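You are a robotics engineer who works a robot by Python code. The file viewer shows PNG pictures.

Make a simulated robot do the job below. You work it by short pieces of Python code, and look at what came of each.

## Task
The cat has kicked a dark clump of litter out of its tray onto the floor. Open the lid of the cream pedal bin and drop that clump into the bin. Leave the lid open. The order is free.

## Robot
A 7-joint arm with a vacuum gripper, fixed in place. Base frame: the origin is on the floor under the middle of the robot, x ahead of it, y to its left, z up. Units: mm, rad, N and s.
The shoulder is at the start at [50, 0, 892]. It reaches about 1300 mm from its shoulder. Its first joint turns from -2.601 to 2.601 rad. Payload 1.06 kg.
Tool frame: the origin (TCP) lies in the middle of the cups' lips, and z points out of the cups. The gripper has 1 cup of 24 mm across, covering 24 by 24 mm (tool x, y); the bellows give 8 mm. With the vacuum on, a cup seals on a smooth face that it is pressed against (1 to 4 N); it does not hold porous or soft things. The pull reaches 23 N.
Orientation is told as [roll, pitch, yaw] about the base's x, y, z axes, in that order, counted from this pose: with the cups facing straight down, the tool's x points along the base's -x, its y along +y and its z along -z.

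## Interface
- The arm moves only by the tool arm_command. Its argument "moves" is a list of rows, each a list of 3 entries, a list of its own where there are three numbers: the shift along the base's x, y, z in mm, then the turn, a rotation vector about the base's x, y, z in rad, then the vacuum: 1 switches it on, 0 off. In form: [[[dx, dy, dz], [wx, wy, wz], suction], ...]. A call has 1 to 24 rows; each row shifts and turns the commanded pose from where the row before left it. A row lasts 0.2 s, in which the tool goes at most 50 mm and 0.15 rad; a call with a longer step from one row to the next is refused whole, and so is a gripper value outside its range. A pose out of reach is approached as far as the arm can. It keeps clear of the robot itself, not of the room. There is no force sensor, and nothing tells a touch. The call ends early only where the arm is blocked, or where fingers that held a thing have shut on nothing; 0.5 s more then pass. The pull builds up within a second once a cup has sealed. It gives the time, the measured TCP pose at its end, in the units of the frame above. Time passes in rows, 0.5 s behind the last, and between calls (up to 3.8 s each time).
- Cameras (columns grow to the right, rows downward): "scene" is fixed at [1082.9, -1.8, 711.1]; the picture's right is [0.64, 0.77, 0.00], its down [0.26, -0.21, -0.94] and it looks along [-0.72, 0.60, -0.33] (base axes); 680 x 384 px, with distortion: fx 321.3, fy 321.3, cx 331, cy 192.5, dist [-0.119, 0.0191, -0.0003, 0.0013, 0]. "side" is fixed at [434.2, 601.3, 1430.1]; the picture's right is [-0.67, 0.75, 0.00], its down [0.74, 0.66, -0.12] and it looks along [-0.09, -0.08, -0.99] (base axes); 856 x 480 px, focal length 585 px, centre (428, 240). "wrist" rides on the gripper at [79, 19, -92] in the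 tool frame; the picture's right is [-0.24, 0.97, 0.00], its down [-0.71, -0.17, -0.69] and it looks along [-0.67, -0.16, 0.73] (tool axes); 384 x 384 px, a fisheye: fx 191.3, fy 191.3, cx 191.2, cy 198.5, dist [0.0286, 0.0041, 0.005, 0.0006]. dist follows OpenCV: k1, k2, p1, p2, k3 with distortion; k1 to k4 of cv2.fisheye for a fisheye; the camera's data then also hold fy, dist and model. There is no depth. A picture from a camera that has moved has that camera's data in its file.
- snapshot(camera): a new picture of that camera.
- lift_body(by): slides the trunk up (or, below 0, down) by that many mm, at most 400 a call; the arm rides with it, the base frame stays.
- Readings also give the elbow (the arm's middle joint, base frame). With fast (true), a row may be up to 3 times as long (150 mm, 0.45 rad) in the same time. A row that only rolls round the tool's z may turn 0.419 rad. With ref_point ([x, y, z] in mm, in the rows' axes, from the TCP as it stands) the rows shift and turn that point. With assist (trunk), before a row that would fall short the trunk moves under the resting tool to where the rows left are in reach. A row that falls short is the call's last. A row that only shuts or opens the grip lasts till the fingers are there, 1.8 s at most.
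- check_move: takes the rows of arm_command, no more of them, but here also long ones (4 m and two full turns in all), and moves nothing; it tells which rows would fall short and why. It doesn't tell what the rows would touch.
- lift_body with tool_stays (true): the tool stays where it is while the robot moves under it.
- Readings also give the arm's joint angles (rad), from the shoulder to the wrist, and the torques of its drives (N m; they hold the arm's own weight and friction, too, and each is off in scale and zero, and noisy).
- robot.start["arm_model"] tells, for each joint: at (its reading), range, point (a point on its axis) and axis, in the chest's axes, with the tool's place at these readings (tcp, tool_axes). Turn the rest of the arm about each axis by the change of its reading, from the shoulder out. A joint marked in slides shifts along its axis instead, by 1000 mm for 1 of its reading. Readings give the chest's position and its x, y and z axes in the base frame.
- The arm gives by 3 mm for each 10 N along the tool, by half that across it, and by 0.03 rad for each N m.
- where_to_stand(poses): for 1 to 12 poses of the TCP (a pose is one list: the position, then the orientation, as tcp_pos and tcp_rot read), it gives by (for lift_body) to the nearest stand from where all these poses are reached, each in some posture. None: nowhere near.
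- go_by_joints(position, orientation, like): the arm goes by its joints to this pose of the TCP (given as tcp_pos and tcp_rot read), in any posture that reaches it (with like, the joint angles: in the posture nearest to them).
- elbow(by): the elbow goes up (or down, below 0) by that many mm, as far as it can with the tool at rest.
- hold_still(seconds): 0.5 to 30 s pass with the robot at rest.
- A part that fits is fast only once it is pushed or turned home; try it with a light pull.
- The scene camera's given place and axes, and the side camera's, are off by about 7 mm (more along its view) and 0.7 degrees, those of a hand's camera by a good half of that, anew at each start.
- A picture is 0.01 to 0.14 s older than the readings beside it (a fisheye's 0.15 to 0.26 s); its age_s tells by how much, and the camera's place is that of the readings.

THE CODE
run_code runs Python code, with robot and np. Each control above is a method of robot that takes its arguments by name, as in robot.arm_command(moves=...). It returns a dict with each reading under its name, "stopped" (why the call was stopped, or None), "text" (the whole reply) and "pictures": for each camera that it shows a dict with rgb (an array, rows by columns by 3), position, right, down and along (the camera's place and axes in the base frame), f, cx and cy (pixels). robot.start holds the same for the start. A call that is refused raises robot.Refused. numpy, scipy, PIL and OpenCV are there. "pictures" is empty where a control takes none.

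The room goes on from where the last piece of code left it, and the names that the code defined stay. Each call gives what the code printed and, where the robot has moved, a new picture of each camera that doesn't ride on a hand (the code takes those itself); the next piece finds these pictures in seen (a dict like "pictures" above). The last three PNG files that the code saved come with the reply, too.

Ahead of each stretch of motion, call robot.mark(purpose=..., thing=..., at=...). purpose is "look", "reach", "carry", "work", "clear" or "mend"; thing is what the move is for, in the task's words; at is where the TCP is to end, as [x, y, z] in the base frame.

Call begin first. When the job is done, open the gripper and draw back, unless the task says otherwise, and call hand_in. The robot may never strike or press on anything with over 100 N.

Request:
begin()

```text
The code runs in /workdir/runs/start0.
time_s: 0.0
tcp_pos: [627.7, 422.8, 747.2]
tcp_rot: [-0.001, 0.001, 0.0]
joint angles: [-0.632, 1.639, 0.119, 0.119, 0.0, -1.639, 0.632]
joint torques: [-2.55, 24.45, 1.29, -0.77, -0.07, 0.25, 0.05]
elbow: [545.1, 362.7, 933.8]
trunk travel left (down, up): [-387.0, 323.0]
chest position: [-0.3, -1.3, 892.5]
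chest axes: [[1.0, 0.0, 0.0], [0.0, 1.0, -0.0001], [0.0, 0.0001, 1.0]]
at 0 s; pictures: scene, side
```

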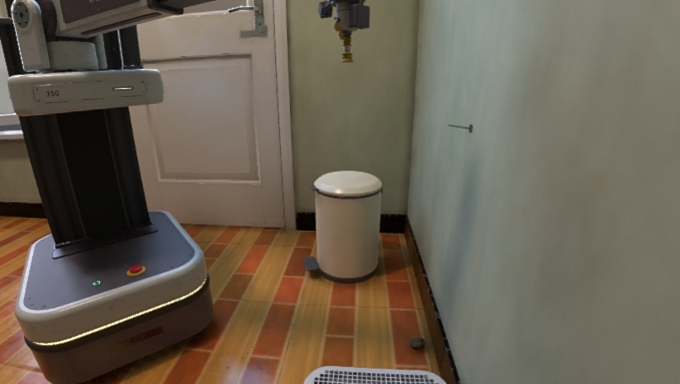

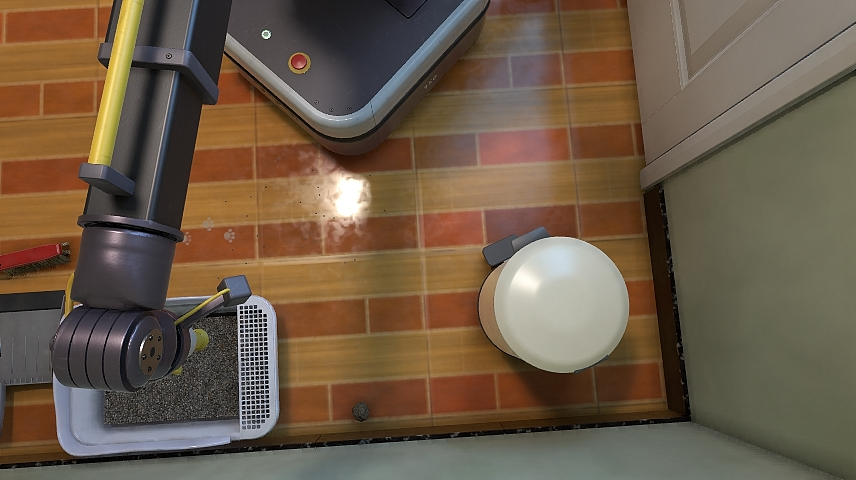

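```python
import cv2, json
from PIL import Image
s=robot.start
print({k:v for k,v in s.items() if k not in('pictures',)})
for k,p in s['pictures'].items():
    print(k,{a:b for a,b in p.items() if a!='rgb'})
def crop(p,box,sc,name):
    im=Image.fromarray(p['rgb'] if isinstance(p,dict) else p).crop(box)
    im=im.resize((int(im.width*sc),int(im.height*sc)),Image.BICUBIC); im.save(name)
crop(s['pictures']['side'],(440,190,680,410),4,'a.png')
crop(s['pictures']['scene'],(280,150,450,370),5,'b.png')
w=robot.snapshot(camera='wrist')
print(w['text'])
crop(w['pictures']['wrist'],(0,0,384,384),2.5,'c.png')
```

```text
{'stopped': None, 'text': 'time_s: 0.0\ntcp_pos: [627.7, 422.8, 747.2]\ntcp_rot: [-0.001, 0.001, 0.0]\njoint angles: [-0.632, 1.639, 0.119, 0.119, 0.0, -1.639, 0.632]\njoint torques: [-2.55, 24.45, 1.29, -0.77, -0.07, 0.25, 0.05]\nelbow: [545.1, 362.7, 933.8]\ntrunk travel left (down, up): [-387.0, 323.0]\nchest position: [-0.3, -1.3, 892.5]\nchest axes: [[1.0, 0.0, 0.0], [0.0, 1.0, -0.0001], [0.0, 0.0001, 1.0]]', 'time_s': 0.0, 'tcp_pos': [627.7, 422.8, 747.2], 'tcp_rot': [-0.001, 0.001, 0.0], 'joint angles': [-0.632, 1.639, 0.119, 0.119, 0.0, -1.639, 0.632], 'joint torques': [-2.55, 24.45, 1.29, -0.77, -0.07, 0.25, 0.05], 'elbow': [545.1, 362.7, 933.8], 'trunk travel left (down, up)': [-387.0, 323.0], 'chest position': [-0.3, -1.3, 892.5], 'chest axes': [[1.0, 0.0, 0.0], [0.0, 1.0, -0.0001], [0.0, 0.0001, 1.0]], 'arm_model': {'at': [-0.63181, 1.63886, 0.11833, 0.11833, 0.0, -1.63886, 0.63198], 'range': [[-2.56563, 2.56563], [0.66323, 2.40855], [0.0, 0.31416], [0.0, 0.31416], [-2.86234, 2.86234], [-2.00713, 2.00713], [-3.00197, 3.00197]], 'point': [[50.0, -0.1, -129.9], [50.0, -0.1, 0.1], [435.0, 281.7, 32.6], [546.3, 363.2, 42.0], [546.3, 363.2, 42.0], [626.8,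 422.1, 48.8], [626.8, 422.1, -16.2]], 'axis': [[0.0, 0.0001, -1.0], [0.5907, -0.8069, -0.0001], [0.8051, 0.5893, 0.068], [0.8051, 0.5893, 0.068], [0.8051, 0.5893, 0.068], [0.5907, -0.8069, 0.0], [0.0, 0.0001, -1.0]], 'slides': [False, False, True, True, False, False, False], 'tcp': [626.8, 422.1, -144.2], 'tool_axes': [[-1.0, 0.0, 0.0], [0.0, 1.0, 0.0001], [0.0, 0.0001, -1.0]]}}
scene {'position': array([1082.9,   -1.8,  711.1]), 'right': array([0.6412, 0.7674, 0.    ]), 'down': array([ 0.2555, -0.2135, -0.9429]), 'along': array([-0.7236,  0.6046, -0.333 ]), 'f': 321.3, 'cx': 331.0, 'cy': 192.5, 'fy': 321.3, 'dist': array([-0.119 ,  0.0191, -0.0003,  0.0013,  0.    ]), 'model': 'radial', 'age_s': 0.026}
wrist {'position': array([548.2, 441.4, 842.4]), 'right': array([0.2348, 0.972 , 0.0011]), 'down': array([ 0.7085, -0.1719,  0.6844]), 'along': array([ 0.6655, -0.16  , -0.729 ]), 'f': 191.3, 'cx': 191.2, 'cy': 198.5, 'fy': 191.3, 'dist': array([0.0286, 0.0041, 0.005 , 0.0006]), 'model': 'fisheye', 'age_s': 0.215}
side {'position': array([ 434.2,  601.3, 1430.1]), 'right': array([-0.6653,  0.7466,  0.    ]), 'down': array([ 0.7409,  0.6602, -0.1231]), 'along': array([-0.0919, -0.0819, -0.9924]), 'f': 585.0, 'cx': 428.0, 'cy': 240.0, 'age_s': 0.039}
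taken
at 0 s; pictures: a.png, b.png, c.png
```

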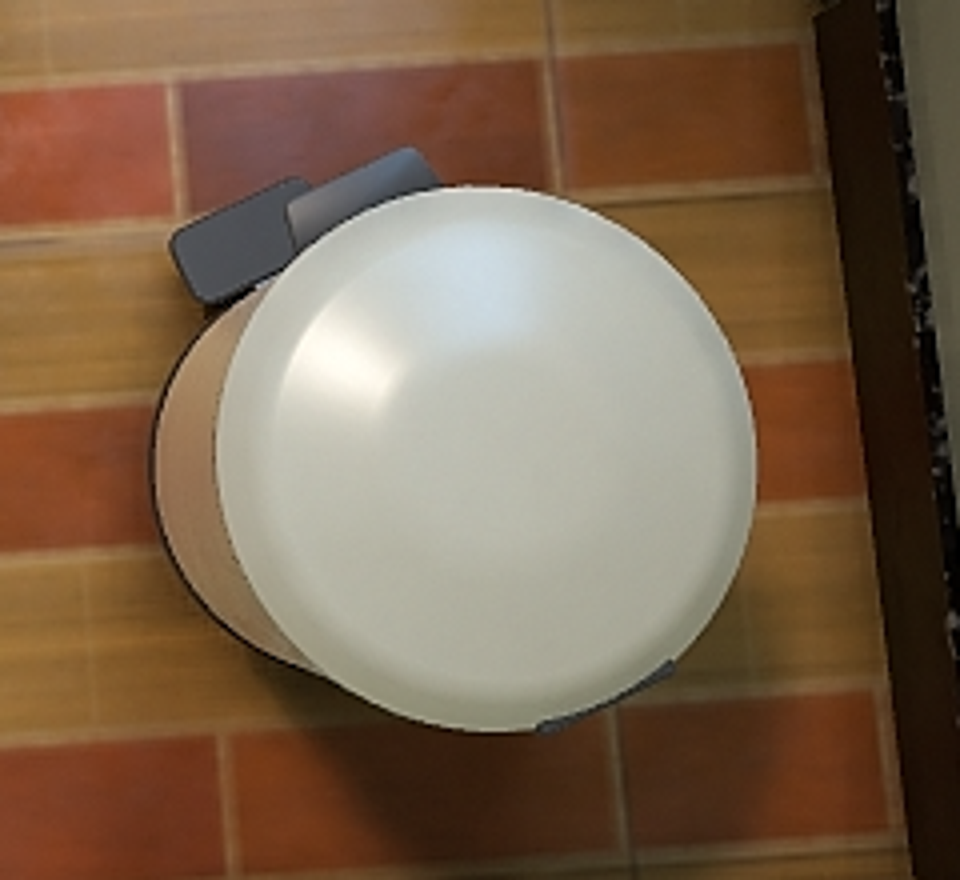

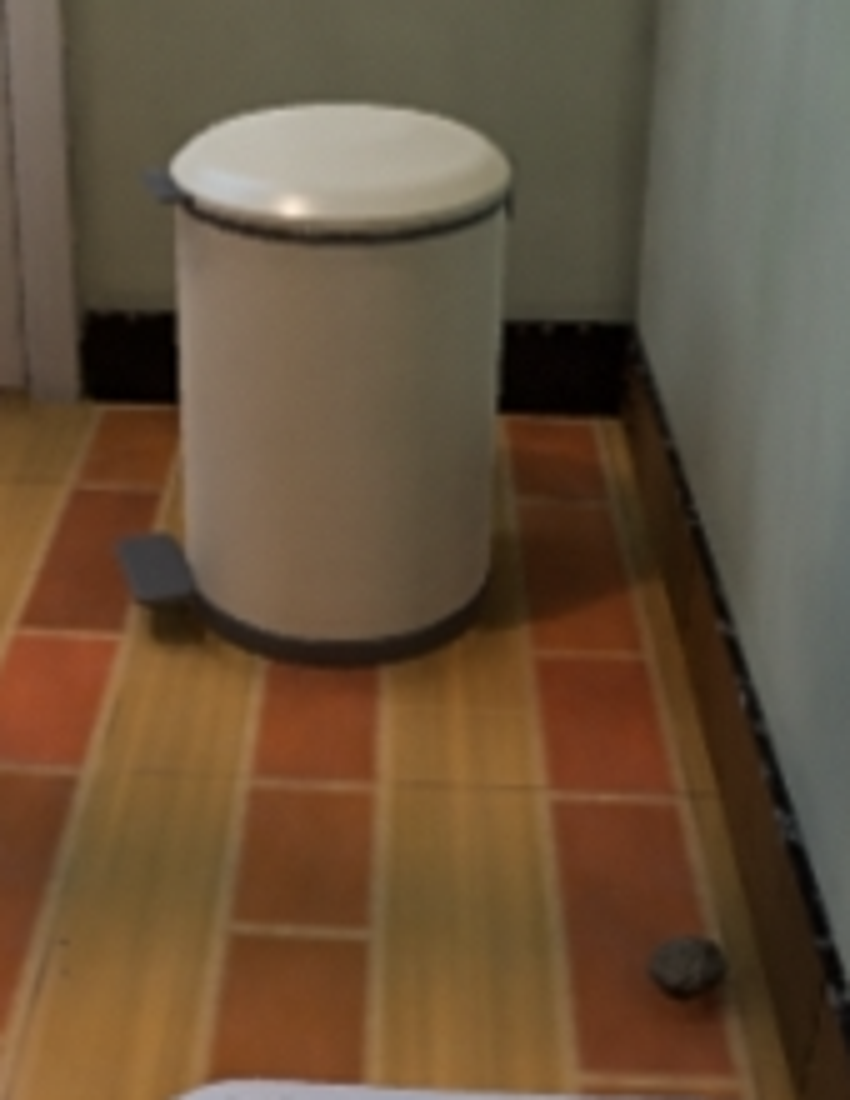

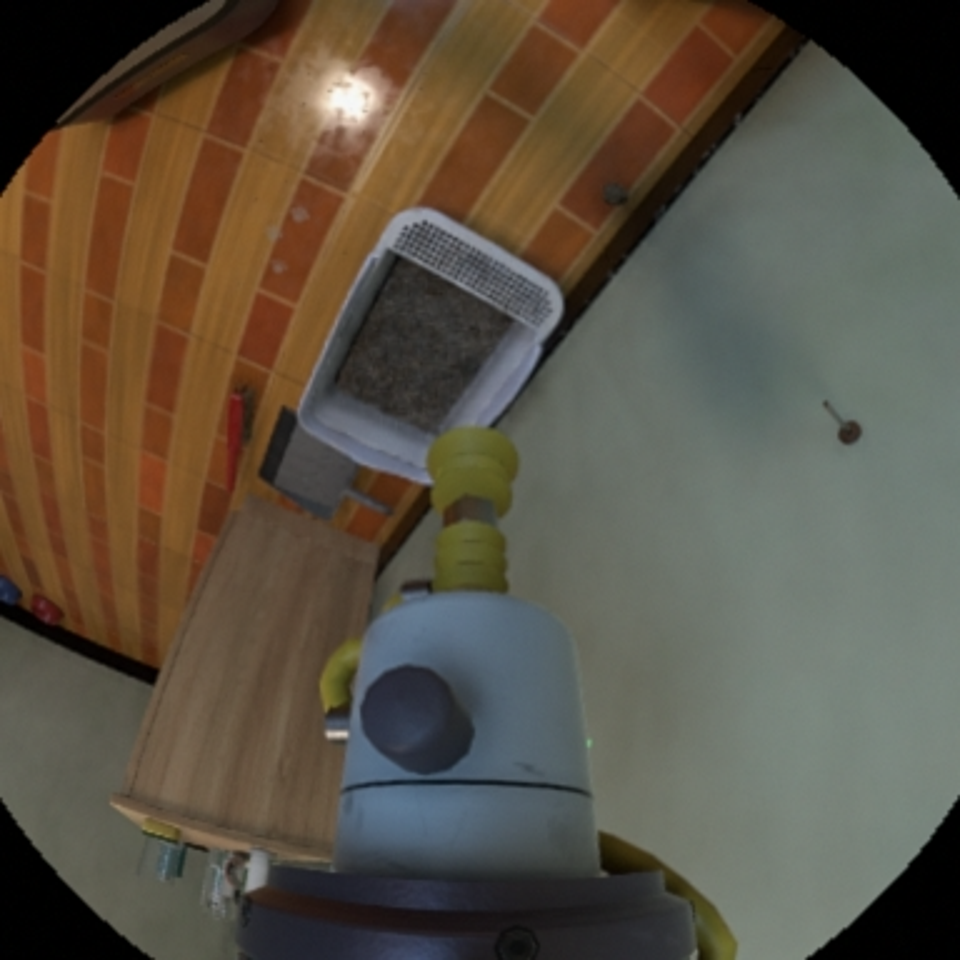

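```python
def ray(p,u,v):
    K=np.array([[p['f'],0,p['cx']],[0,p.get('fy',p['f']),p['cy']],[0,0,1.]])
    pt=np.array([[[u,v]]],float)
    m=p.get('model')
    if m=='fisheye': x,y=cv2.fisheye.undistortPoints(pt,K,np.array(p['dist'],float))[0,0]
    elif m=='radial': x,y=cv2.undistortPointsIter(pt,K,np.array(p['dist'],float),None,None,(3,100,1e-9))[0,0]
    else: x,y=(u-p['cx'])/p['f'],(v-p['cy'])/p['f']
    d=x*np.array(p['right'])+y*np.array(p['down'])+np.array(p['along'])
    return np.array(p['position'],float),d/np.linalg.norm(d)
def proj(p,X):
    X=np.atleast_2d(np.array(X,float))-np.array(p['position'])
    c=np.stack([X@np.array(p['right']),X@np.array(p['down']),X@np.array(p['along'])],1)
    K=np.array([[p['f'],0,p['cx']],[0,p.get('fy',p['f']),p['cy']],[0,0,1.]])
    m=p.get('model')
    if m=='fisheye':
        r=np.hypot(c[:,0],c[:,1]);th=np.arctan2(r,c[:,2]);k=p['dist']
        td=th*(1+k[0]*th**2+k[1]*th**4+k[2]*th**6+k[3]*th**8)
        return np.stack([K[0,0]*td*c[:,0]/r+K[0,2],K[1,1]*td*c[:,1]/r+K[1,2]],1)
    d=np.array(p['dist'],float) if m=='radial' else np.zeros(5)
    return cv2.projectPoints(c,np.zeros(3),np.zeros(3),K,d)[0][:,0]
def onz(p,u,v,z):
    o,d=ray(p,u,v);return o+d*(z-o[2])/d[2]
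def tri(*rs):
    A=np.zeros((3,3));b=np.zeros(3)
    for o,d in rs:
        M=np.eye(3)-np.outer(d,d);A+=M;b+=M@o
    X=np.linalg.solve(A,b)
    return X,[round(float(np.linalg.norm(np.cross(X-o,d))),1) for o,d in rs]
np.set_printoptions(precision=3,suppress=True)
S,D,W0=s['pictures']['scene'],s['pictures']['side'],w['pictures']['wrist']
print('clump',tri(ray(S,417.2,343),ray(D,361,411),ray(W0,245.6,77)))
print('clump',tri(ray(S,417.2,343),ray(D,361,411)))
print('tcp',proj(S,s['tcp_pos']),proj(D,s['tcp_pos']),proj(W0,s['tcp_pos']))
print('nail',tri(ray(S,471,128),ray(W0,339.5,172.5)),tri(ray(S,448,125),ray(W0,330,161)))
crop(D,(320,370,400,450),10,'a.png')
crop(S,(390,315,450,375),12,'b.png')
crop(D,(130,260,270,400),6,'c.png')
```

```text
clump (array([703.873, 638.63 ,   2.227]), [1.0, 9.2, 10.0])
clump (array([709.863, 634.99 ,   8.109]), [2.6, 2.6])
tcp [[349.697  60.349]] [[200.777 335.036]] [[191.937 189.906]]
nail (array([756.406, 657.203, 617.405]), [1.9, 1.9]) (array([721.833, 622.726, 623.319]), [0.5, 0.5])
at 0 s; pictures: a.png, b.png, c.png
```

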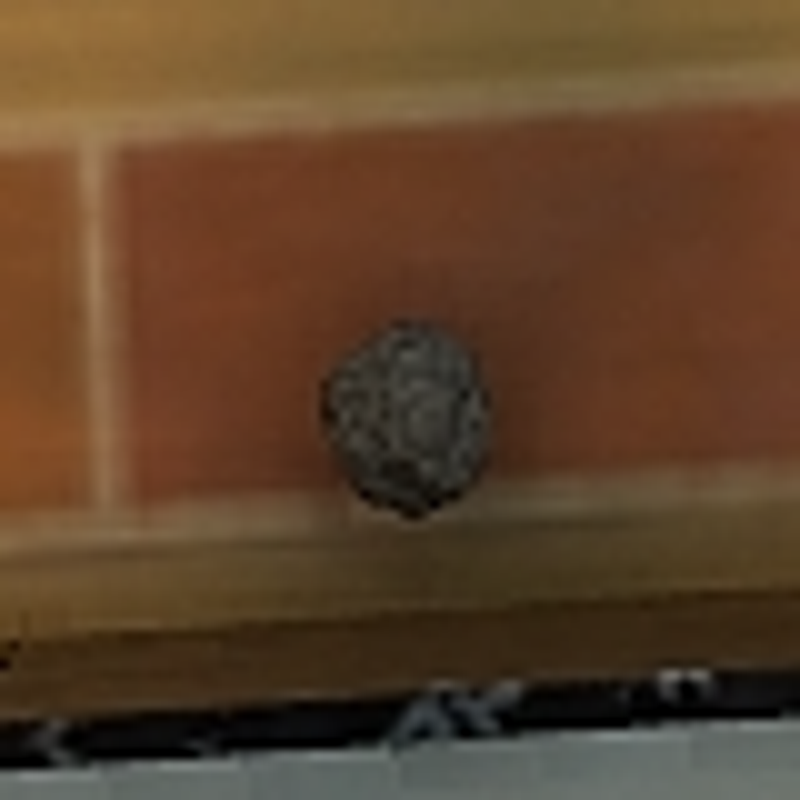

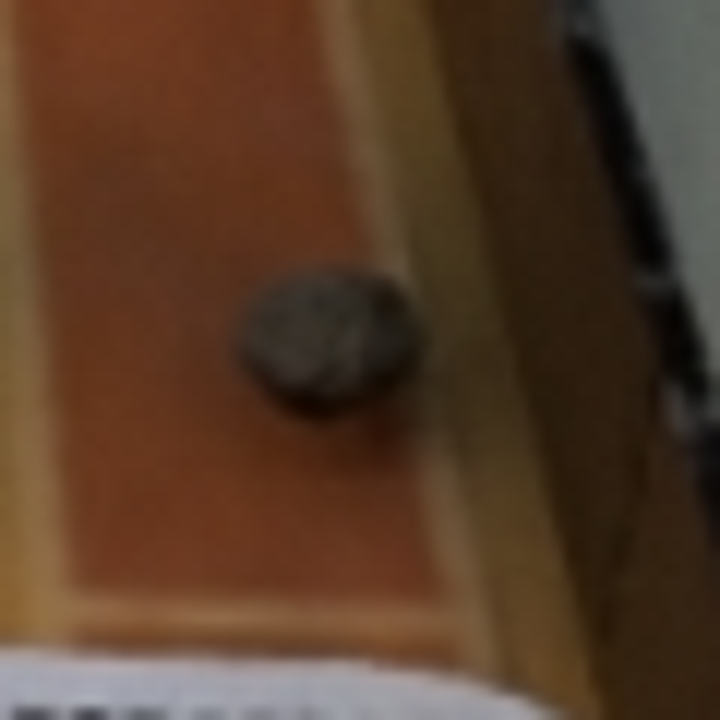

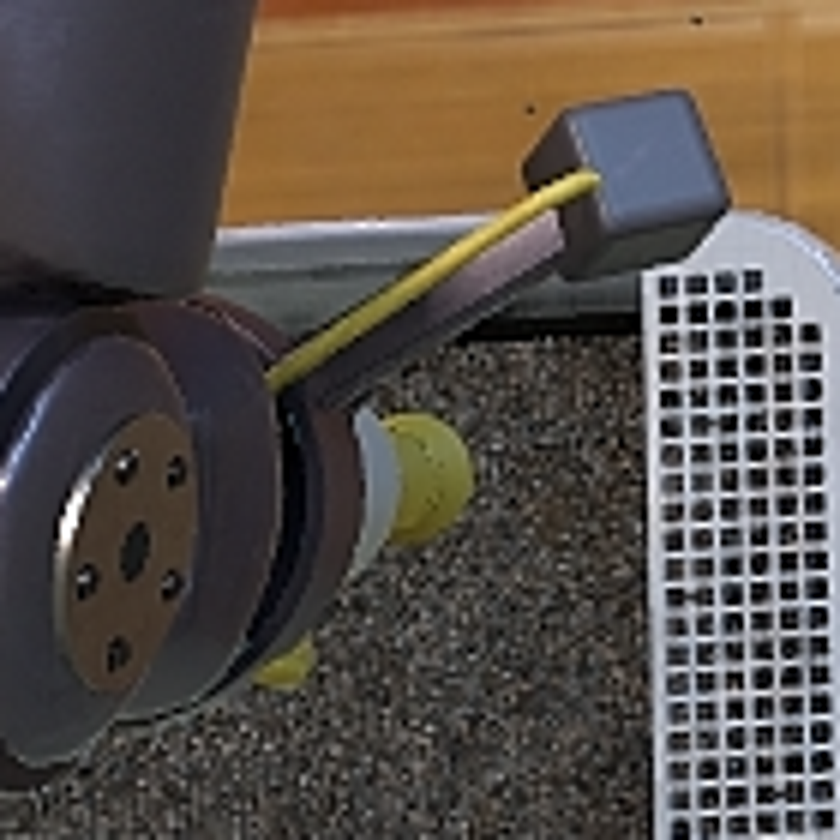

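```python
from PIL import ImageDraw
def gcrop(p,box,sc,name,step=10,pts=None,gain=1.0):
    a=p['rgb'] if isinstance(p,dict) else p
    a=np.clip(255*(a/255.)**(1/gain),0,255).astype(np.uint8)
    im=Image.fromarray(a).crop(box)
    im=im.resize((int(im.width*sc),int(im.height*sc)),Image.BICUBIC)
    d=ImageDraw.Draw(im)
    for x in range((box[0]//step+1)*step,box[2],step):
        X=(x-box[0]+.5)*sc; d.line([X,0,X,8],fill='white'); d.text((X-8,10),str(x),fill='white')
    for y in range((box[1]//step+1)*step,box[3],step):
        Y=(y-box[1]+.5)*sc; d.line([0,Y,8,Y],fill='white'); d.text((10,Y-5),str(y),fill='white')
    if pts is not None:
        for u,v in pts:
            X=(u-box[0]+.5)*sc;Y=(v-box[1]+.5)*sc
            d.ellipse([X-1.5,Y-1.5,X+1.5,Y+1.5],fill=(0,255,255))
    im.save(name)
gcrop(S,(200,215,460,384),5,'a.png',20,gain=1.4)
gcrop(D,(230,120,700,460),3,'b.png',20)
gcrop(W0,(90,0,330,140),5,'c.png',20,gain=1.4)
```

```text
at 0 s; pictures: a.png, b.png, c.png
```

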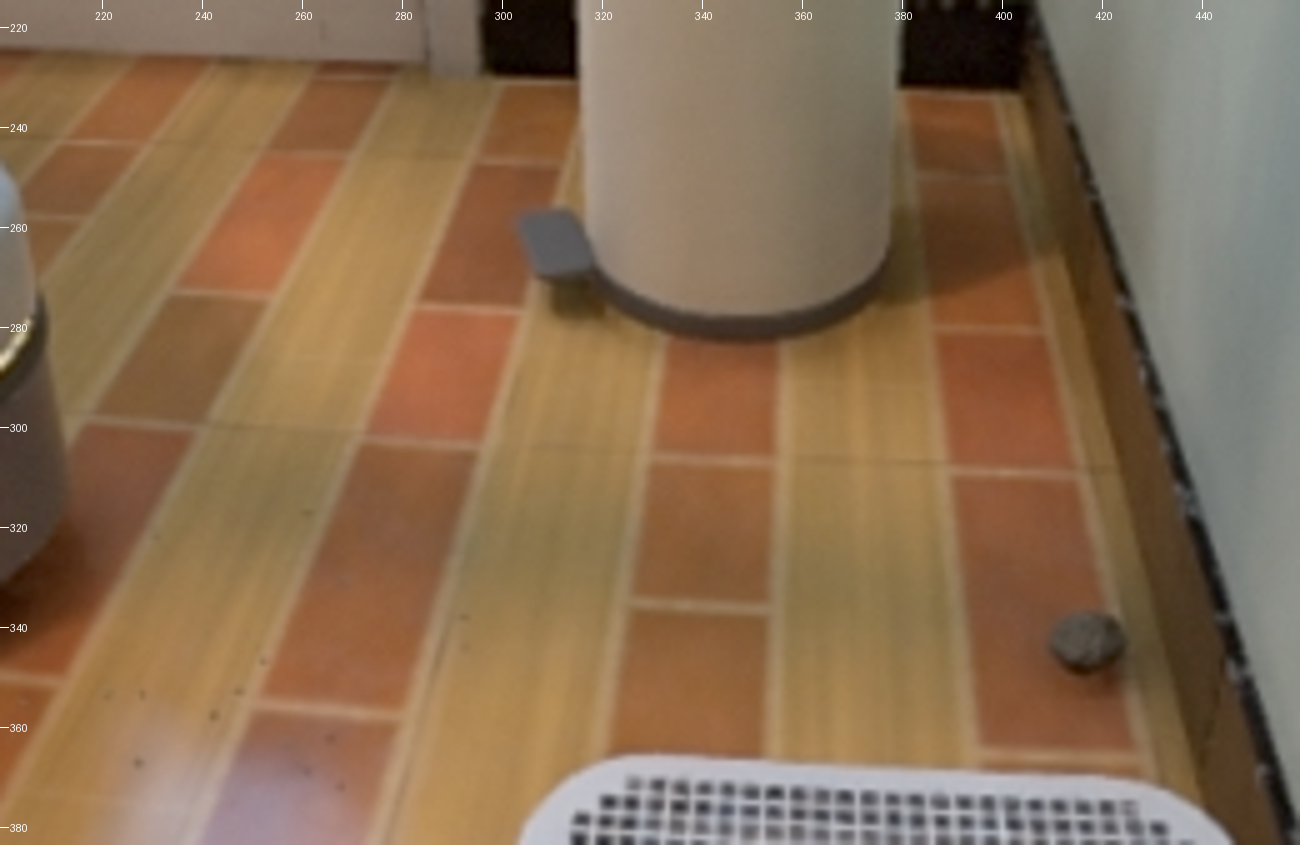

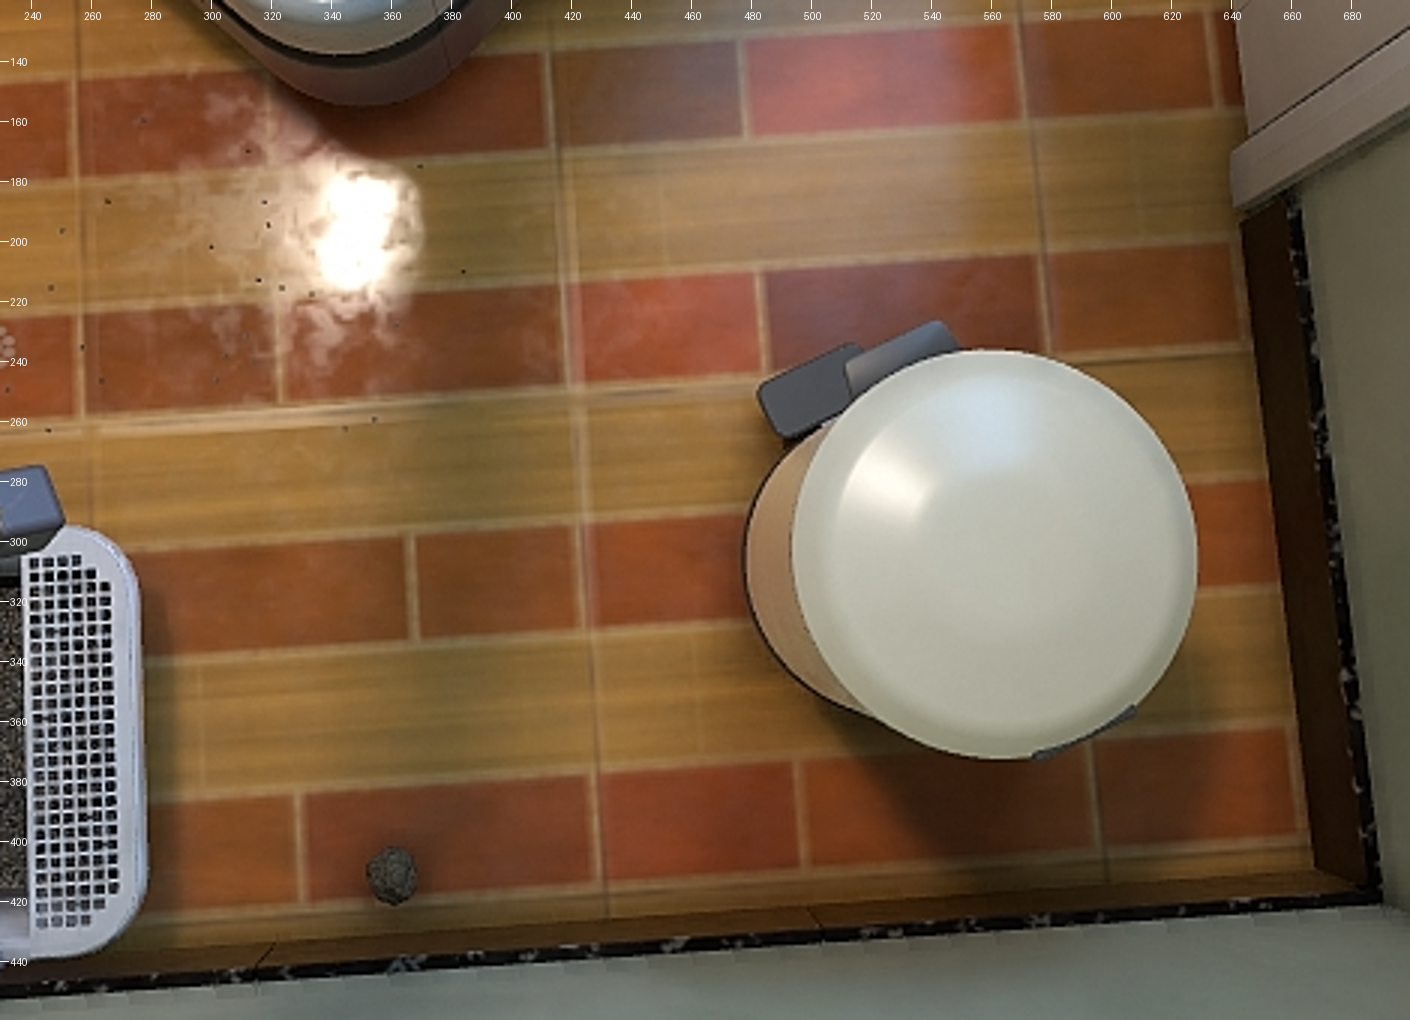

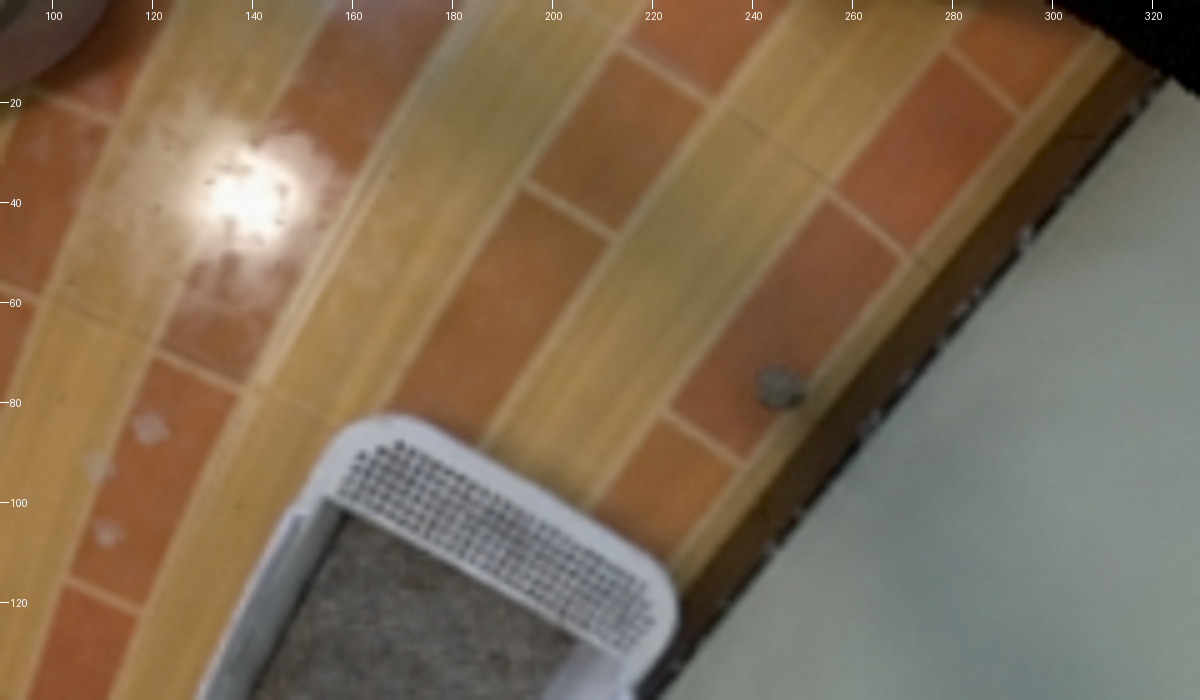

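```python
from scipy.optimize import least_squares
from scipy.spatial.transform import Rotation as Rot
cs=lambda X,Y:(200+X/5-.5,215+Y/5-.5)
cd=lambda X,Y:(230+X/3-.5,120+Y/3-.5)
cw=lambda X,Y:(90+X/5-.5,Y/5-.5)
F=[((298,793),(975,751),(663,408)),((303,906),(1143,756),(745,467)),((591,770),(946,470),(829,191)),((599,885),(1083,474),(909,259)),
((798,757),(930,328),(947,49)),((806,870),(1046,331),(1022,116)),((409,532),(627,603),(522,182)),((415,644),(776,609),(616,240)),
((575,521),(646,458),(619,45)),((582,632),(780,462),(712,105)),((275,299),(251,705),None),((281,405),(406,716),None),
((562,281),(359,439),None),((569,387),(482,447),None),((759,269),(413,307),None),((766,374),(524,313),None),
((545,50),(85,419),None),((551,153),(199,427),None),((741,38),(170,291),None),((747,139),(275,295),None),((1017,22),(256,151),None),((1024,121),(352,153),None)]
def adj(p,x):
    q=dict(p);R=Rot.from_rotvec(x[3:6]).as_matrix()
    q['position']=np.array(p['position'])+x[:3]
    for k in('right','down','along'):q[k]=R@np.array(p[k])
    return q
X0=np.array([onz(D,*cd(*f[0]),0)[:2] for f in F])
def res(x):
    d,sc,wr=adj(D,x[:6]),adj(S,x[6:12]),adj(W0,x[12:18])
    P=np.c_[x[18:].reshape(-1,2),np.zeros(len(F))]
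    r=[]
    for f,X in zip(F,P):
        r+=list((proj(d,X)[0]-cd(*f[0]))/.5);r+=list((proj(sc,X)[0]-cs(*f[1]))/.5)
        if f[2]: r+=list((proj(wr,X)[0]-cw(*f[2]))/.5)
    r+=list((proj(d,s['tcp_pos'])[0]-(197.6,339.3))/1.);r+=list((proj(sc,s['tcp_pos'])[0]-(347.3,61.7))/1.)
    for i,k in((0,1),(6,1),(12,.55)):
        r+=list(x[i:i+3]/(5*k));r+=list(x[i+3:i+6]/(.008*k))
    return np.array(r)
o=least_squares(res,np.r_[np.zeros(18),X0.ravel()],x_scale='jac')
print(o.cost,o.x[:18].reshape(3,6));print(o.fun[-22:])
xD,xS,xW=o.x[:6],o.x[6:12],o.x[12:18]
D1,S1,W1=adj(D,xD),adj(S,xS),adj(W0,xW)
print('clump',tri(ray(S1,417,343),ray(D1,360.4,411.2),ray(W1,245.6,77)))
print('nail',tri(ray(S1,471,128),ray(W1,339.5,172.5)),tri(ray(S1,448,125),ray(W1,330,161)))
gcrop(S,(300,160,400,215),12,'a.png',10,gain=1.4)
gcrop(S,(305,0,385,80),10,'b.png',10,gain=1.4)
gcrop(D,(470,215,640,385),7,'c.png',10)
```

```text
20.89548607599658 [[ 0.836  0.439  4.875  0.002  0.009 -0.007]
 [-2.699  4.98  -1.673 -0.001  0.008 -0.003]
 [ 2.145 -0.979  1.747 -0.001 -0.005  0.002]]
[-0.082  0.027  0.334 -0.572  0.167  0.088  0.975  0.203  1.149 -0.924
 -0.54   0.996 -0.335 -0.114  1.024 -0.341  0.78  -0.356  0.635 -0.214
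 -1.086  0.518]
clump (array([700.46 , 637.399,   9.022]), [0.7, 1.3, 1.7])
nail (array([758.67 , 656.117, 619.4  ]), [1.1, 1.1]) (array([724.409, 621.787, 625.33 ]), [0.0, 0.0])
at 0 s; pictures: a.png, b.png, c.png
```

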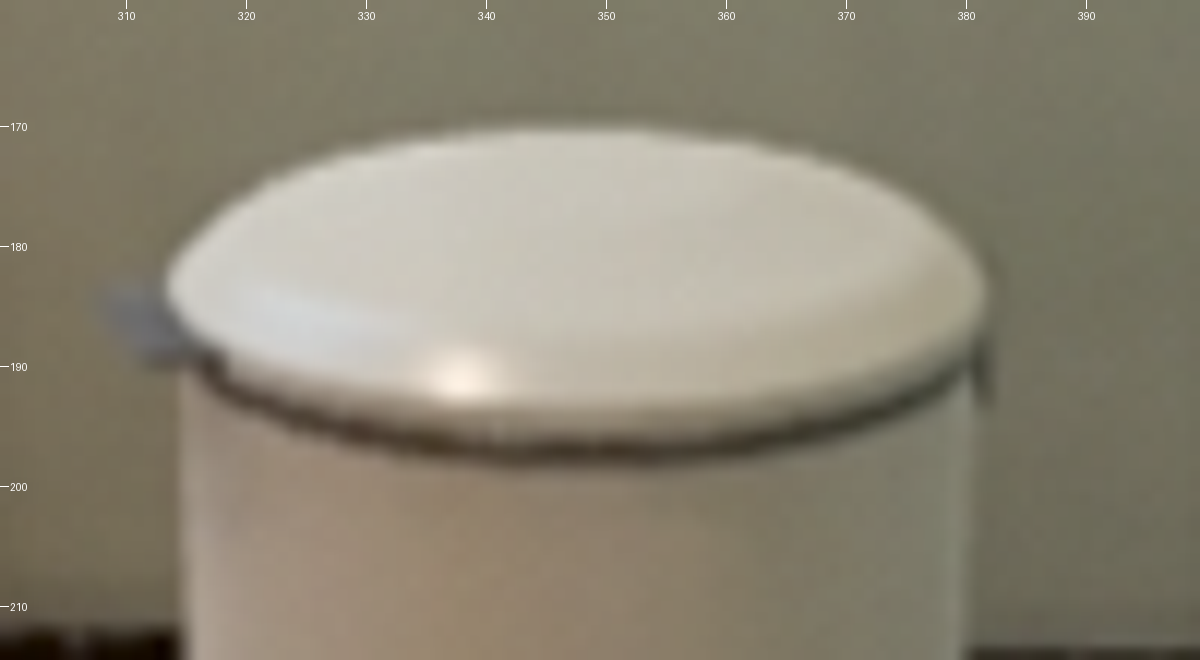

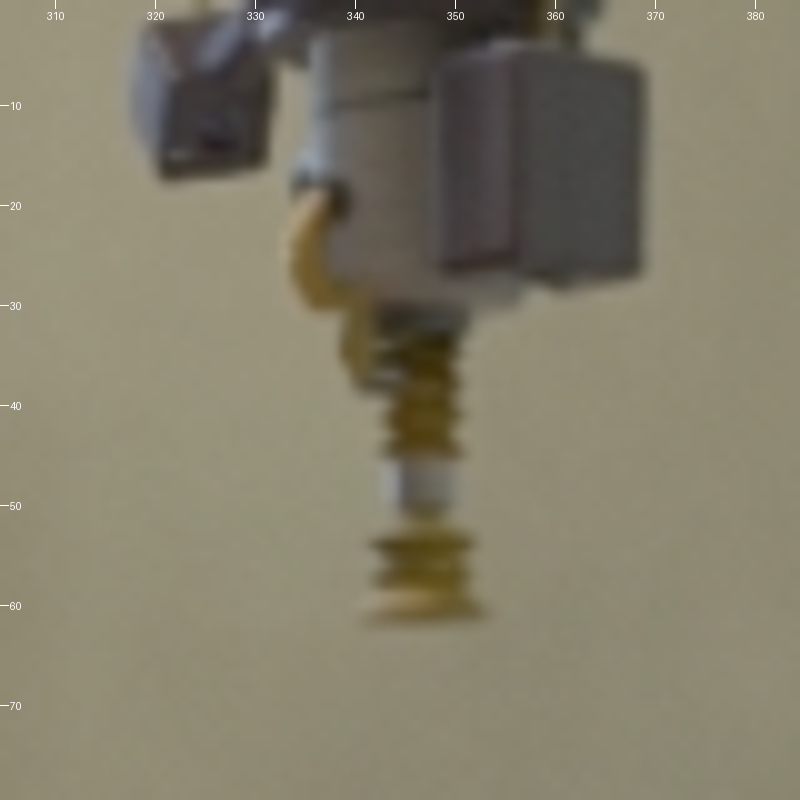

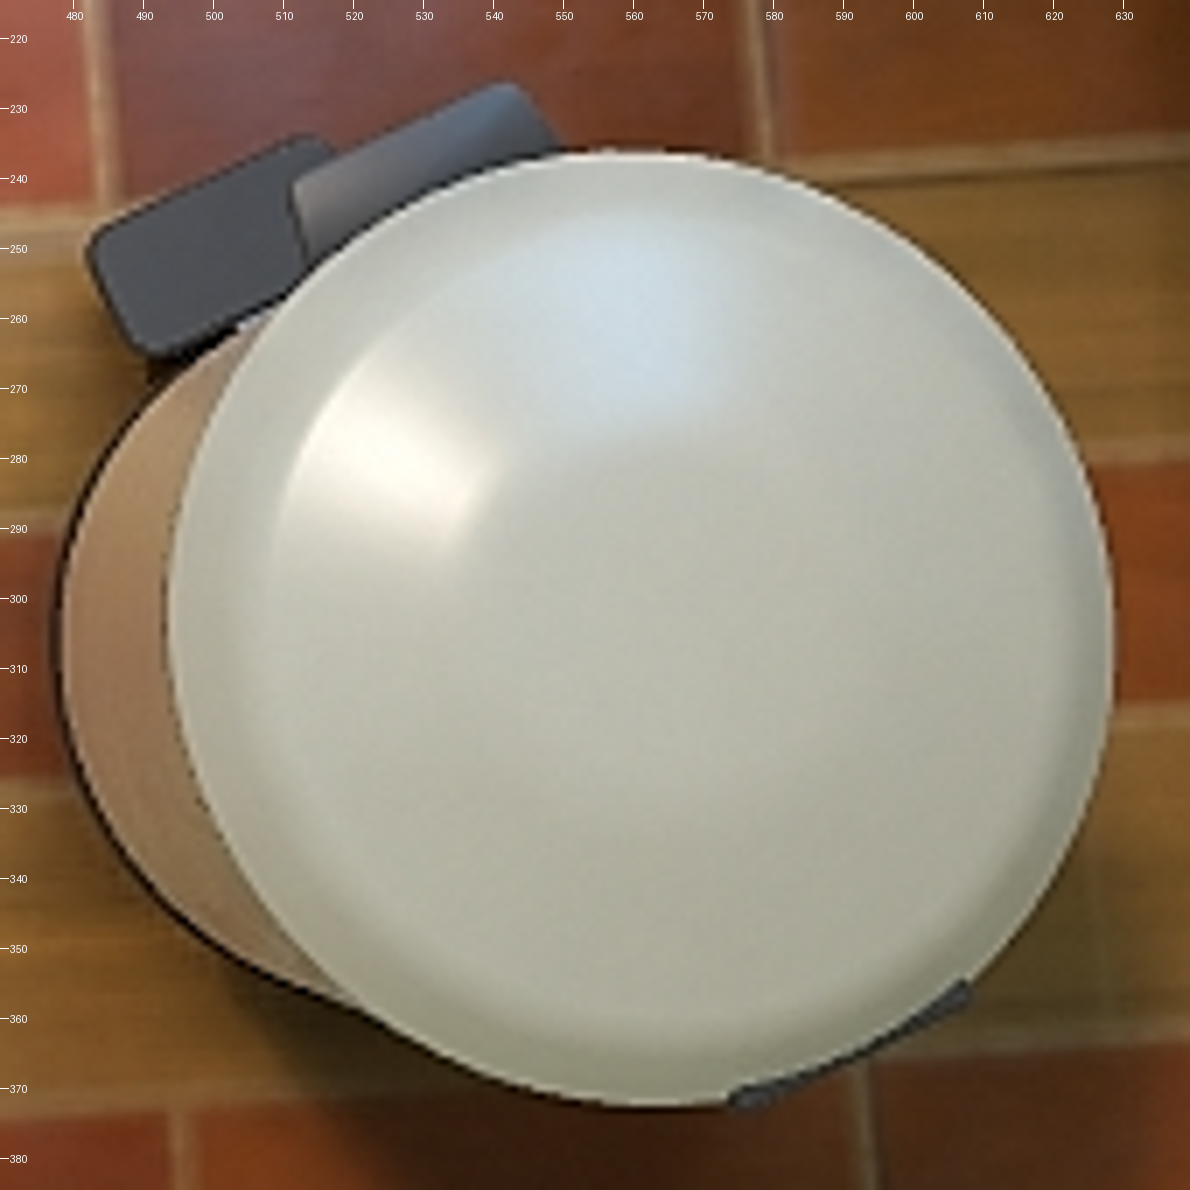

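```python
c7=lambda X,Y:(470+X/7-.5,215+Y/7-.5)
c12=lambda X,Y:(300+X/12-.5,160+Y/12-.5)
rimD=[c7(*q) for q in[(630,151),(800,183),(950,278),(1060,420),(1114,630),(1075,820),(985,965),(650,1105),(480,1073),(340,985),(215,830),(167,610),(205,430),(320,265),(460,181)]]
rimS=[c12(*q) for q in[(167,290),(987,295),(575,442),(400,428),(750,428),(260,382),(900,380)]]
baseD=[c7(*q) for q in[(52,630),(75,500),(130,400),(85,790),(160,905),(260,975)]]
baseS=[cs(*q) for q in[(740,340),(660,329),(820,327),(610,303),(870,297)]]
def circ(c,R,z,n=720):
    t=np.linspace(0,2*np.pi,n);return np.c_[c[0]+R*np.cos(t),c[1]+R*np.sin(t),np.full(n,z)]
def dcurve(p,C,pts):
    q=proj(p,C);return [np.min(np.linalg.norm(q-np.array(a),axis=1)) for a in pts]
def r2(x):
    r=[np.linalg.norm(onz(D1,*a,x[3])[:2]-x[:2])-x[2] for a in rimD]
    r+=[.4*(np.linalg.norm(onz(S1,*a,x[3])[:2]-x[:2])-x[2]) for a in rimS]
    return r
o2=least_squares(r2,[250,790,120,330]);print(o2.x,o2.fun)
def r3(x):
    r=[np.linalg.norm(onz(D1,*a,8)[:2]-x[:2])-x[2] for a in baseD]
    r+=[.6*(np.linalg.norm(onz(S1,*a,0)[:2]-x[:2])-x[2]) for a in baseS]
    return r
o3=least_squares(r3,[250,790,120]);print(o3.x,o3.fun)
zr=o2.x[3]
for n,q in dict(h1=(733,1105),h2=(973,992),t1=(291,183),t2=(513,80)).items():print(n,onz(D1,*c7(*q),zr))
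for n,q in dict(p1=(82,240),p2=(315,128),p3=(140,368)).items():print(n,onz(D1,*c7(*q),35))
print('tab',tri(ray(D1,*c7(291,183)),ray(S1,*c12(135,358))),tri(ray(D1,*c7(513,80)),ray(S1,*c12(100,295))))
print('wall base',[onz(D1,*cd(*q),0) for q in[(275,942),(810,906),(1313,868),(1240,225)]])
print('wall base S',[onz(S1,*cs(*q),0) for q in[(1022,95),(1120,470),(1200,780)]])
print('skirt top corner',tri(ray(D1,*cd(1382,903)),ray(S1,280+637/5-.5,150+322/5-.5)))
for z in(60,70,80):print('wall',[onz(D1,*cd(*q),z) for q in[(0,999),(700,951),(1382,903),(1300,195)]])
```

```text
[249.587 777.081 125.445 347.156] [-0.083  0.213 -0.24   0.089  0.283 -0.77   0.225  0.18   0.363 -0.54
  0.47  -0.25  -0.493  0.257  0.037  0.585  1.221  1.416  1.214  0.21
 -1.625 -2.371]
[246.494 778.841 127.47 ] [ 0.886  1.561  2.47   1.043  2.138  1.221 -3.537 -3.032 -3.174 -3.284
 -2.506]
h1 [330.367 875.498 347.156]
h2 [266.495 904.407 347.156]
t1 [221.496 632.332 347.156]
t2 [160.655 659.188 347.156]
p1 [222.909 599.799  35.   ]
p2 [140.097 634.964  35.   ]
p3 [243.308 643.505  35.   ]
tab (array([221.882, 631.096, 353.482]), [1.4, 1.4]) (array([162.466, 659.397, 352.715]), [0.6, 0.6])
wall base [array([802.444, 601.486,   0.   ]), array([502.926, 901.715,   0.   ]), array([ 216.2  , 1184.593,    0.   ]), array([-153.958,  814.971,    0.   ])]
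wall base S [array([ 220.561, 1189.969,    0.   ]), array([617.26, 789.01,   0.  ]), array([796.929, 609.036,   0.   ])]
skirt top corner (array([ 219.583, 1198.831,  102.04 ]), [2.4, 2.4])
wall [array([953.775, 474.051,  60.   ]), array([580.188, 847.842,  60.   ]), array([ 210.986, 1215.964,   60.   ]), array([-180.43 ,  826.981,   60.   ])]
wall [array([950.002, 474.98 ,  70.   ]), array([579.132, 846.052,  70.   ]), array([ 212.615, 1211.497,   70.   ]), array([-175.954,  825.343,   70.   ])]
wall [array([946.229, 475.908,  80.   ]), array([578.076, 844.263,  80.   ]), array([ 214.245, 1207.029,   80.   ]), array([-171.478,  823.705,   80.   ])]
at 0 s; pictures: none, as the robot has not moved
```

```python
AM=s['arm_model'];R0=np.diag([-1.,1,-1])
def fk(q,cz):
    R=np.eye(3);t=np.zeros(3);wc=None
    for i in range(7):
        d=q[i]-AM['at'][i];ax=np.array(AM['axis'][i]);ax=ax/np.linalg.norm(ax);p=np.array(AM['point'][i])
        if i==5: wc=R@p+t
        if AM['slides'][i]: t=t+R@(ax*d*1000)
        else:
            Ri=Rot.from_rotvec(ax*d).as_matrix();t=t+R@(p-Ri@p);R=R@Ri
    c=np.array([-.3,-1.3,cz])
    return R@np.array(AM['tcp'])+t+c,R@R0,wc+c
def rpy(R):return Rot.from_matrix(R@R0.T).as_euler('xyz')
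def Rof(e):return Rot.from_euler('xyz',e).as_matrix()@R0
def planarR(P,alpha,q7):
    # tool in the arm's plane, alpha below horizontal
    az=np.arctan2(P[1]+1.3,P[0]-49.7)
    return (Rot.from_euler('z',az)*Rot.from_euler('y',-(np.pi/2-alpha))*Rot.from_euler('z',-q7)).as_matrix()@R0
def planarQ(P,alpha,q7,cz):
    az=np.arctan2(P[1]+1.3,P[0]-49.7);r=np.hypot(P[1]+1.3,P[0]-49.7)-193*np.cos(alpha);h=P[2]+193*np.sin(alpha)-cz
    L=np.hypot(r,h);pit=np.arctan2(h,r);e=(L-479.8)/2000
    return np.array([-az,np.pi/2+pit,e,e,0,-alpha-pit,q7])
BC=np.array([249.3,777.3,0]);ang=np.radians(66.2);b=np.array([np.cos(ang),np.sin(ang),0]);a=np.array([b[1],-b[0],0]);Z=np.array([0,0,1.])
Ppre=BC-175*b+320*Z
cz=772.5
qpre=planarQ(Ppre,0,1.3,cz);print(qpre,fk(qpre,cz),Ppre,planarR(Ppre,0,1.3),rpy(planarR(Ppre,0,1.3)))
q0=np.array(s['joint angles'])
for t in np.linspace(0,1,11):
    P,R,wc=fk(q0+(qpre-q0)*t,cz);print(round(t,1),P,wc,round(np.linalg.norm((P-BC)[:2])))
Pc=np.array([700.,637,24])
print(robot.where_to_stand(poses=[list(map(float,np.r_[P,rpy(planarR(P,al,1.3))])) for P,al in[(Ppre,0),(BC+130*b+590*Z,0),(Pc,1.5),(BC+370*Z,1.5)]])['text'])
print(planarQ(Pc,1.5,1.3,cz),planarQ(BC+130*b+590*Z,0,1.3,cz))
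```

```text
[-1.365  0.77   0.075  0.075  0.     0.801  1.3  ] (array([178.596, 617.097, 320.097]), array([[-0.943, -0.262,  0.204],
       [ 0.196,  0.055,  0.979],
       [-0.268,  0.964,  0.   ]]), array([139.237, 428.153, 320.095])) [178.68  617.182 320.   ] [[-0.943 -0.262  0.204]
 [ 0.197  0.055  0.979]
 [-0.267  0.964 -0.   ]] [ 1.571 -0.271 -0.206]
0.0 [627.493 421.695 628.491] [627.493 421.695 821.491] 519
0.1 [612.442 477.793 568.698] [589.455 458.217 759.322] 471
0.2 [587.866 529.619 515.216] [545.414 487.727 698.77 ] 419
0.3 [554.335 575.415 468.322] [496.644 509.466 640.285] 366
0.4 [512.745 613.527 428.15 ] [444.509 522.9   584.289] 310
0.5 [464.306 642.47  394.703] [390.427 527.724 531.174] 254
0.6 [410.508 660.994 367.856] [335.827 523.87  481.297] 199
0.7 [353.078 668.143 347.366] [282.115 511.502 434.984] 151
0.8 [293.927 663.3   332.883] [230.635 491.002 392.521] 122
0.9 [235.078 646.229 323.966] [182.635 462.961 354.155] 132
1.0 [178.596 617.097 320.097] [139.237 428.153 320.095] 175
by: None
[-0.776  1.016  0.288  0.288  0.    -0.945  1.3  ] [-1.297  1.329  0.141  0.141  0.     0.242  1.3  ]
at 0 s; pictures: scene, side
```

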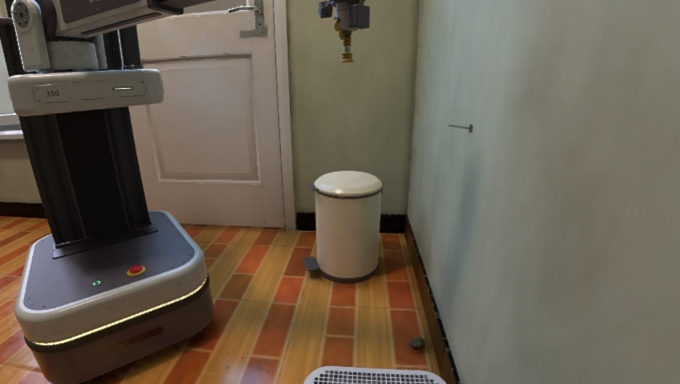

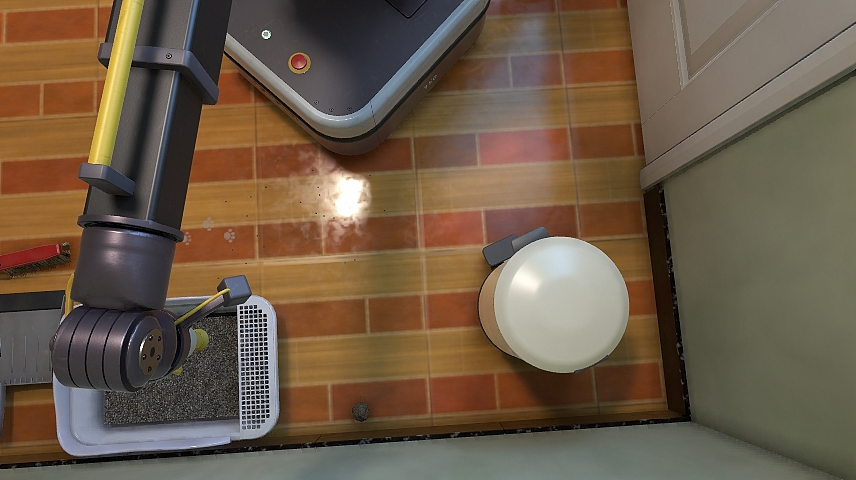

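```python
def pose(P,R):return list(map(float,np.r_[P,rpy(R)]))
for n,P,al in[('pre',Ppre,0),('pre.3',Ppre,.3),('end',BC+130*b+590*Z,0),('clump',Pc,1.5),('clump v',Pc,np.pi/2),('drop',BC+370*Z,1.5)]:
    print(n,robot.where_to_stand(poses=[pose(P,planarR(P,al,1.3))])['text'])
```

```text
pre by: None
pre.3 by: None
end by: -100.0
clump by: -300.0
clump v by: -300.0
drop by: -100.0
at 0 s; pictures: scene, side
```

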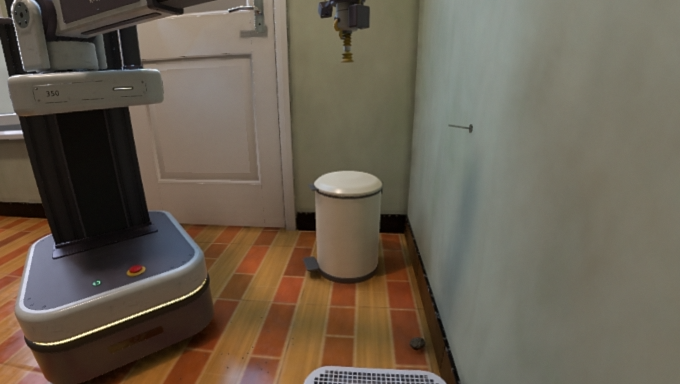

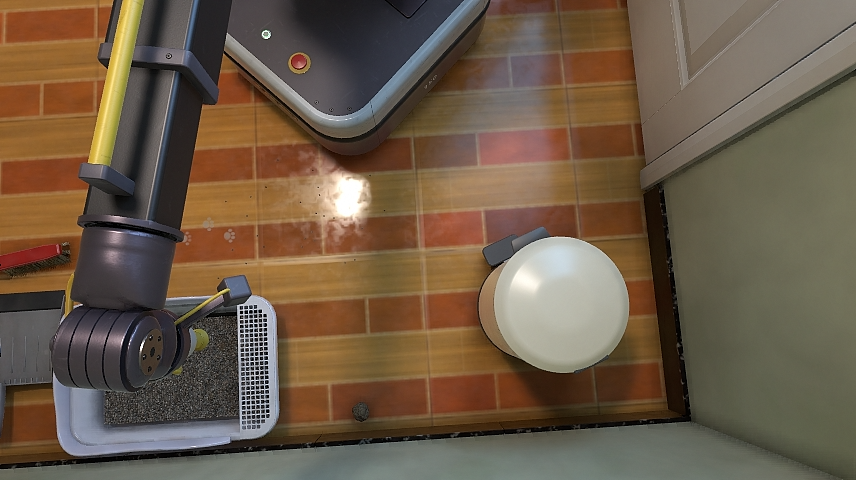

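```python
cur=s
def rowsto(poses,vac=0,start=None):
    P,R=start if start is not None else (np.array(cur['tcp_pos']),Rof(cur['tcp_rot']))
    out=[]
    for i,(P1,R1) in enumerate(poses):
        v=vac[i] if hasattr(vac,'__len__') else vac
        out.append([list(map(float,P1-P)),list(map(float,Rot.from_matrix(R1@R.T).as_rotvec())),int(v)]);P,R=P1,R1
    return out
print(robot.check_move(moves=rowsto([(Ppre,planarR(Ppre,0,1.3))]))['text'])
print(robot.check_move(moves=rowsto([(Pc,planarR(Pc,1.5,1.3))]))['text'])
for az in(44,60,77):
  for pit in(-20,-24,-28,-32,-36):
    A=np.radians(az);p=np.radians(pit)
    P=np.array([50+700*np.cos(p)*np.cos(A),700*np.cos(p)*np.sin(A),892+700*np.sin(p)-193])
    print(az,pit,robot.check_move(moves=rowsto([(P,planarR(P,np.pi/2,1.3))]))['text'][:300].replace('\n',' | '))
```

```text
would fall short: row 1 (row 1: the arm would meet the robot's body; short by 318.0 mm and 0.768 rad; no clear posture reaches the last pose from here; with assist the robot looks for a place from which the rows are in reach)
would fall short: row 1 (row 1: the arm would meet the robot's body; short by 223.0 mm and 0.157 rad; the last pose is in reach with the trunk moved by -250.0 mm; with assist the robot looks for a place from which the rows are in reach)
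44 -20 every row is in reach
44 -24 every row is in reach
44 -28 every row is in reach
44 -32 would fall short: row 1 (row 1: the arm would meet the robot's body; short by 49.0 mm and 0.052 rad; the last pose is in reach with the trunk moved by -100.0 mm; with assist the robot looks for a place from which the rows are in reach)
44 -36 would fall short: row 1 (row 1: the arm would meet the robot's body; short by 95.0 mm and 0.105 rad; the last pose is in reach with the trunk moved by -150.0 mm; with assist the robot looks for a place from which the rows are in reach)
60 -20 every row is in reach
60 -24 would fall short: row 1 (row 1: the arm would meet the robot's body; short by 35.0 mm and 0.017 rad; the last pose is in reach with the trunk moved by -50.0 mm; with assist the robot looks for a place from which the rows are in reach)
60 -28 would fall short: row 1 (row 1: the arm would meet the robot's body; short by 90.0 mm and 0.035 rad; the last pose is in reach with the trunk moved by -100.0 mm; with assist the robot looks for a place from which the rows are in reach)
60 -32 would fall short: row 1 (row 1: the arm would meet the robot's body; short by 131.0 mm and 0.07 rad; the last pose is in reach with the trunk moved by -150.0 mm; with assist the robot looks for a place from which the rows are in reach)
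60 -36 would fall short: row 1 (row 1: the arm would meet the robot's body; short by 170.0 mm and 0.087 rad; the last pose is in reach with the trunk moved by -200.0 mm; with assist the robot looks for a place from which the rows are in reach)
77 -20 every row is in reach
77 -24 would fall short: row 1 (row 1: the arm would meet the robot's body; short by 51.0 mm and 0.0 rad; the last pose is in reach with the trunk moved by -50.0 mm; with assist the robot looks for a place from which the rows are in reach)
77 -28 would fall short: row 1 (row 1: the arm would meet the robot's body; short by 133.0 mm and 0.0 rad; the last pose is in reach with the trunk moved by -100.0 mm; with assist the robot looks for a place from which the rows are in reach)
77 -32 would fall short: row 1 (row 1: the arm would meet the robot's body; short by 199.0 mm and 0.017 rad; the last pose is in reach with the trunk moved by -150.0 mm; with assist the robot looks for a place from which the rows are in reach)
77 -36 would fall short: row 1 (row 1: the arm would meet the robot's body; short by 251.0 mm and 0.017 rad; the last pose is in reach with the trunk moved by -200.0 mm; with assist the robot looks for a place from which the rows are in reach)
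at 0 s; pictures: scene, side
```

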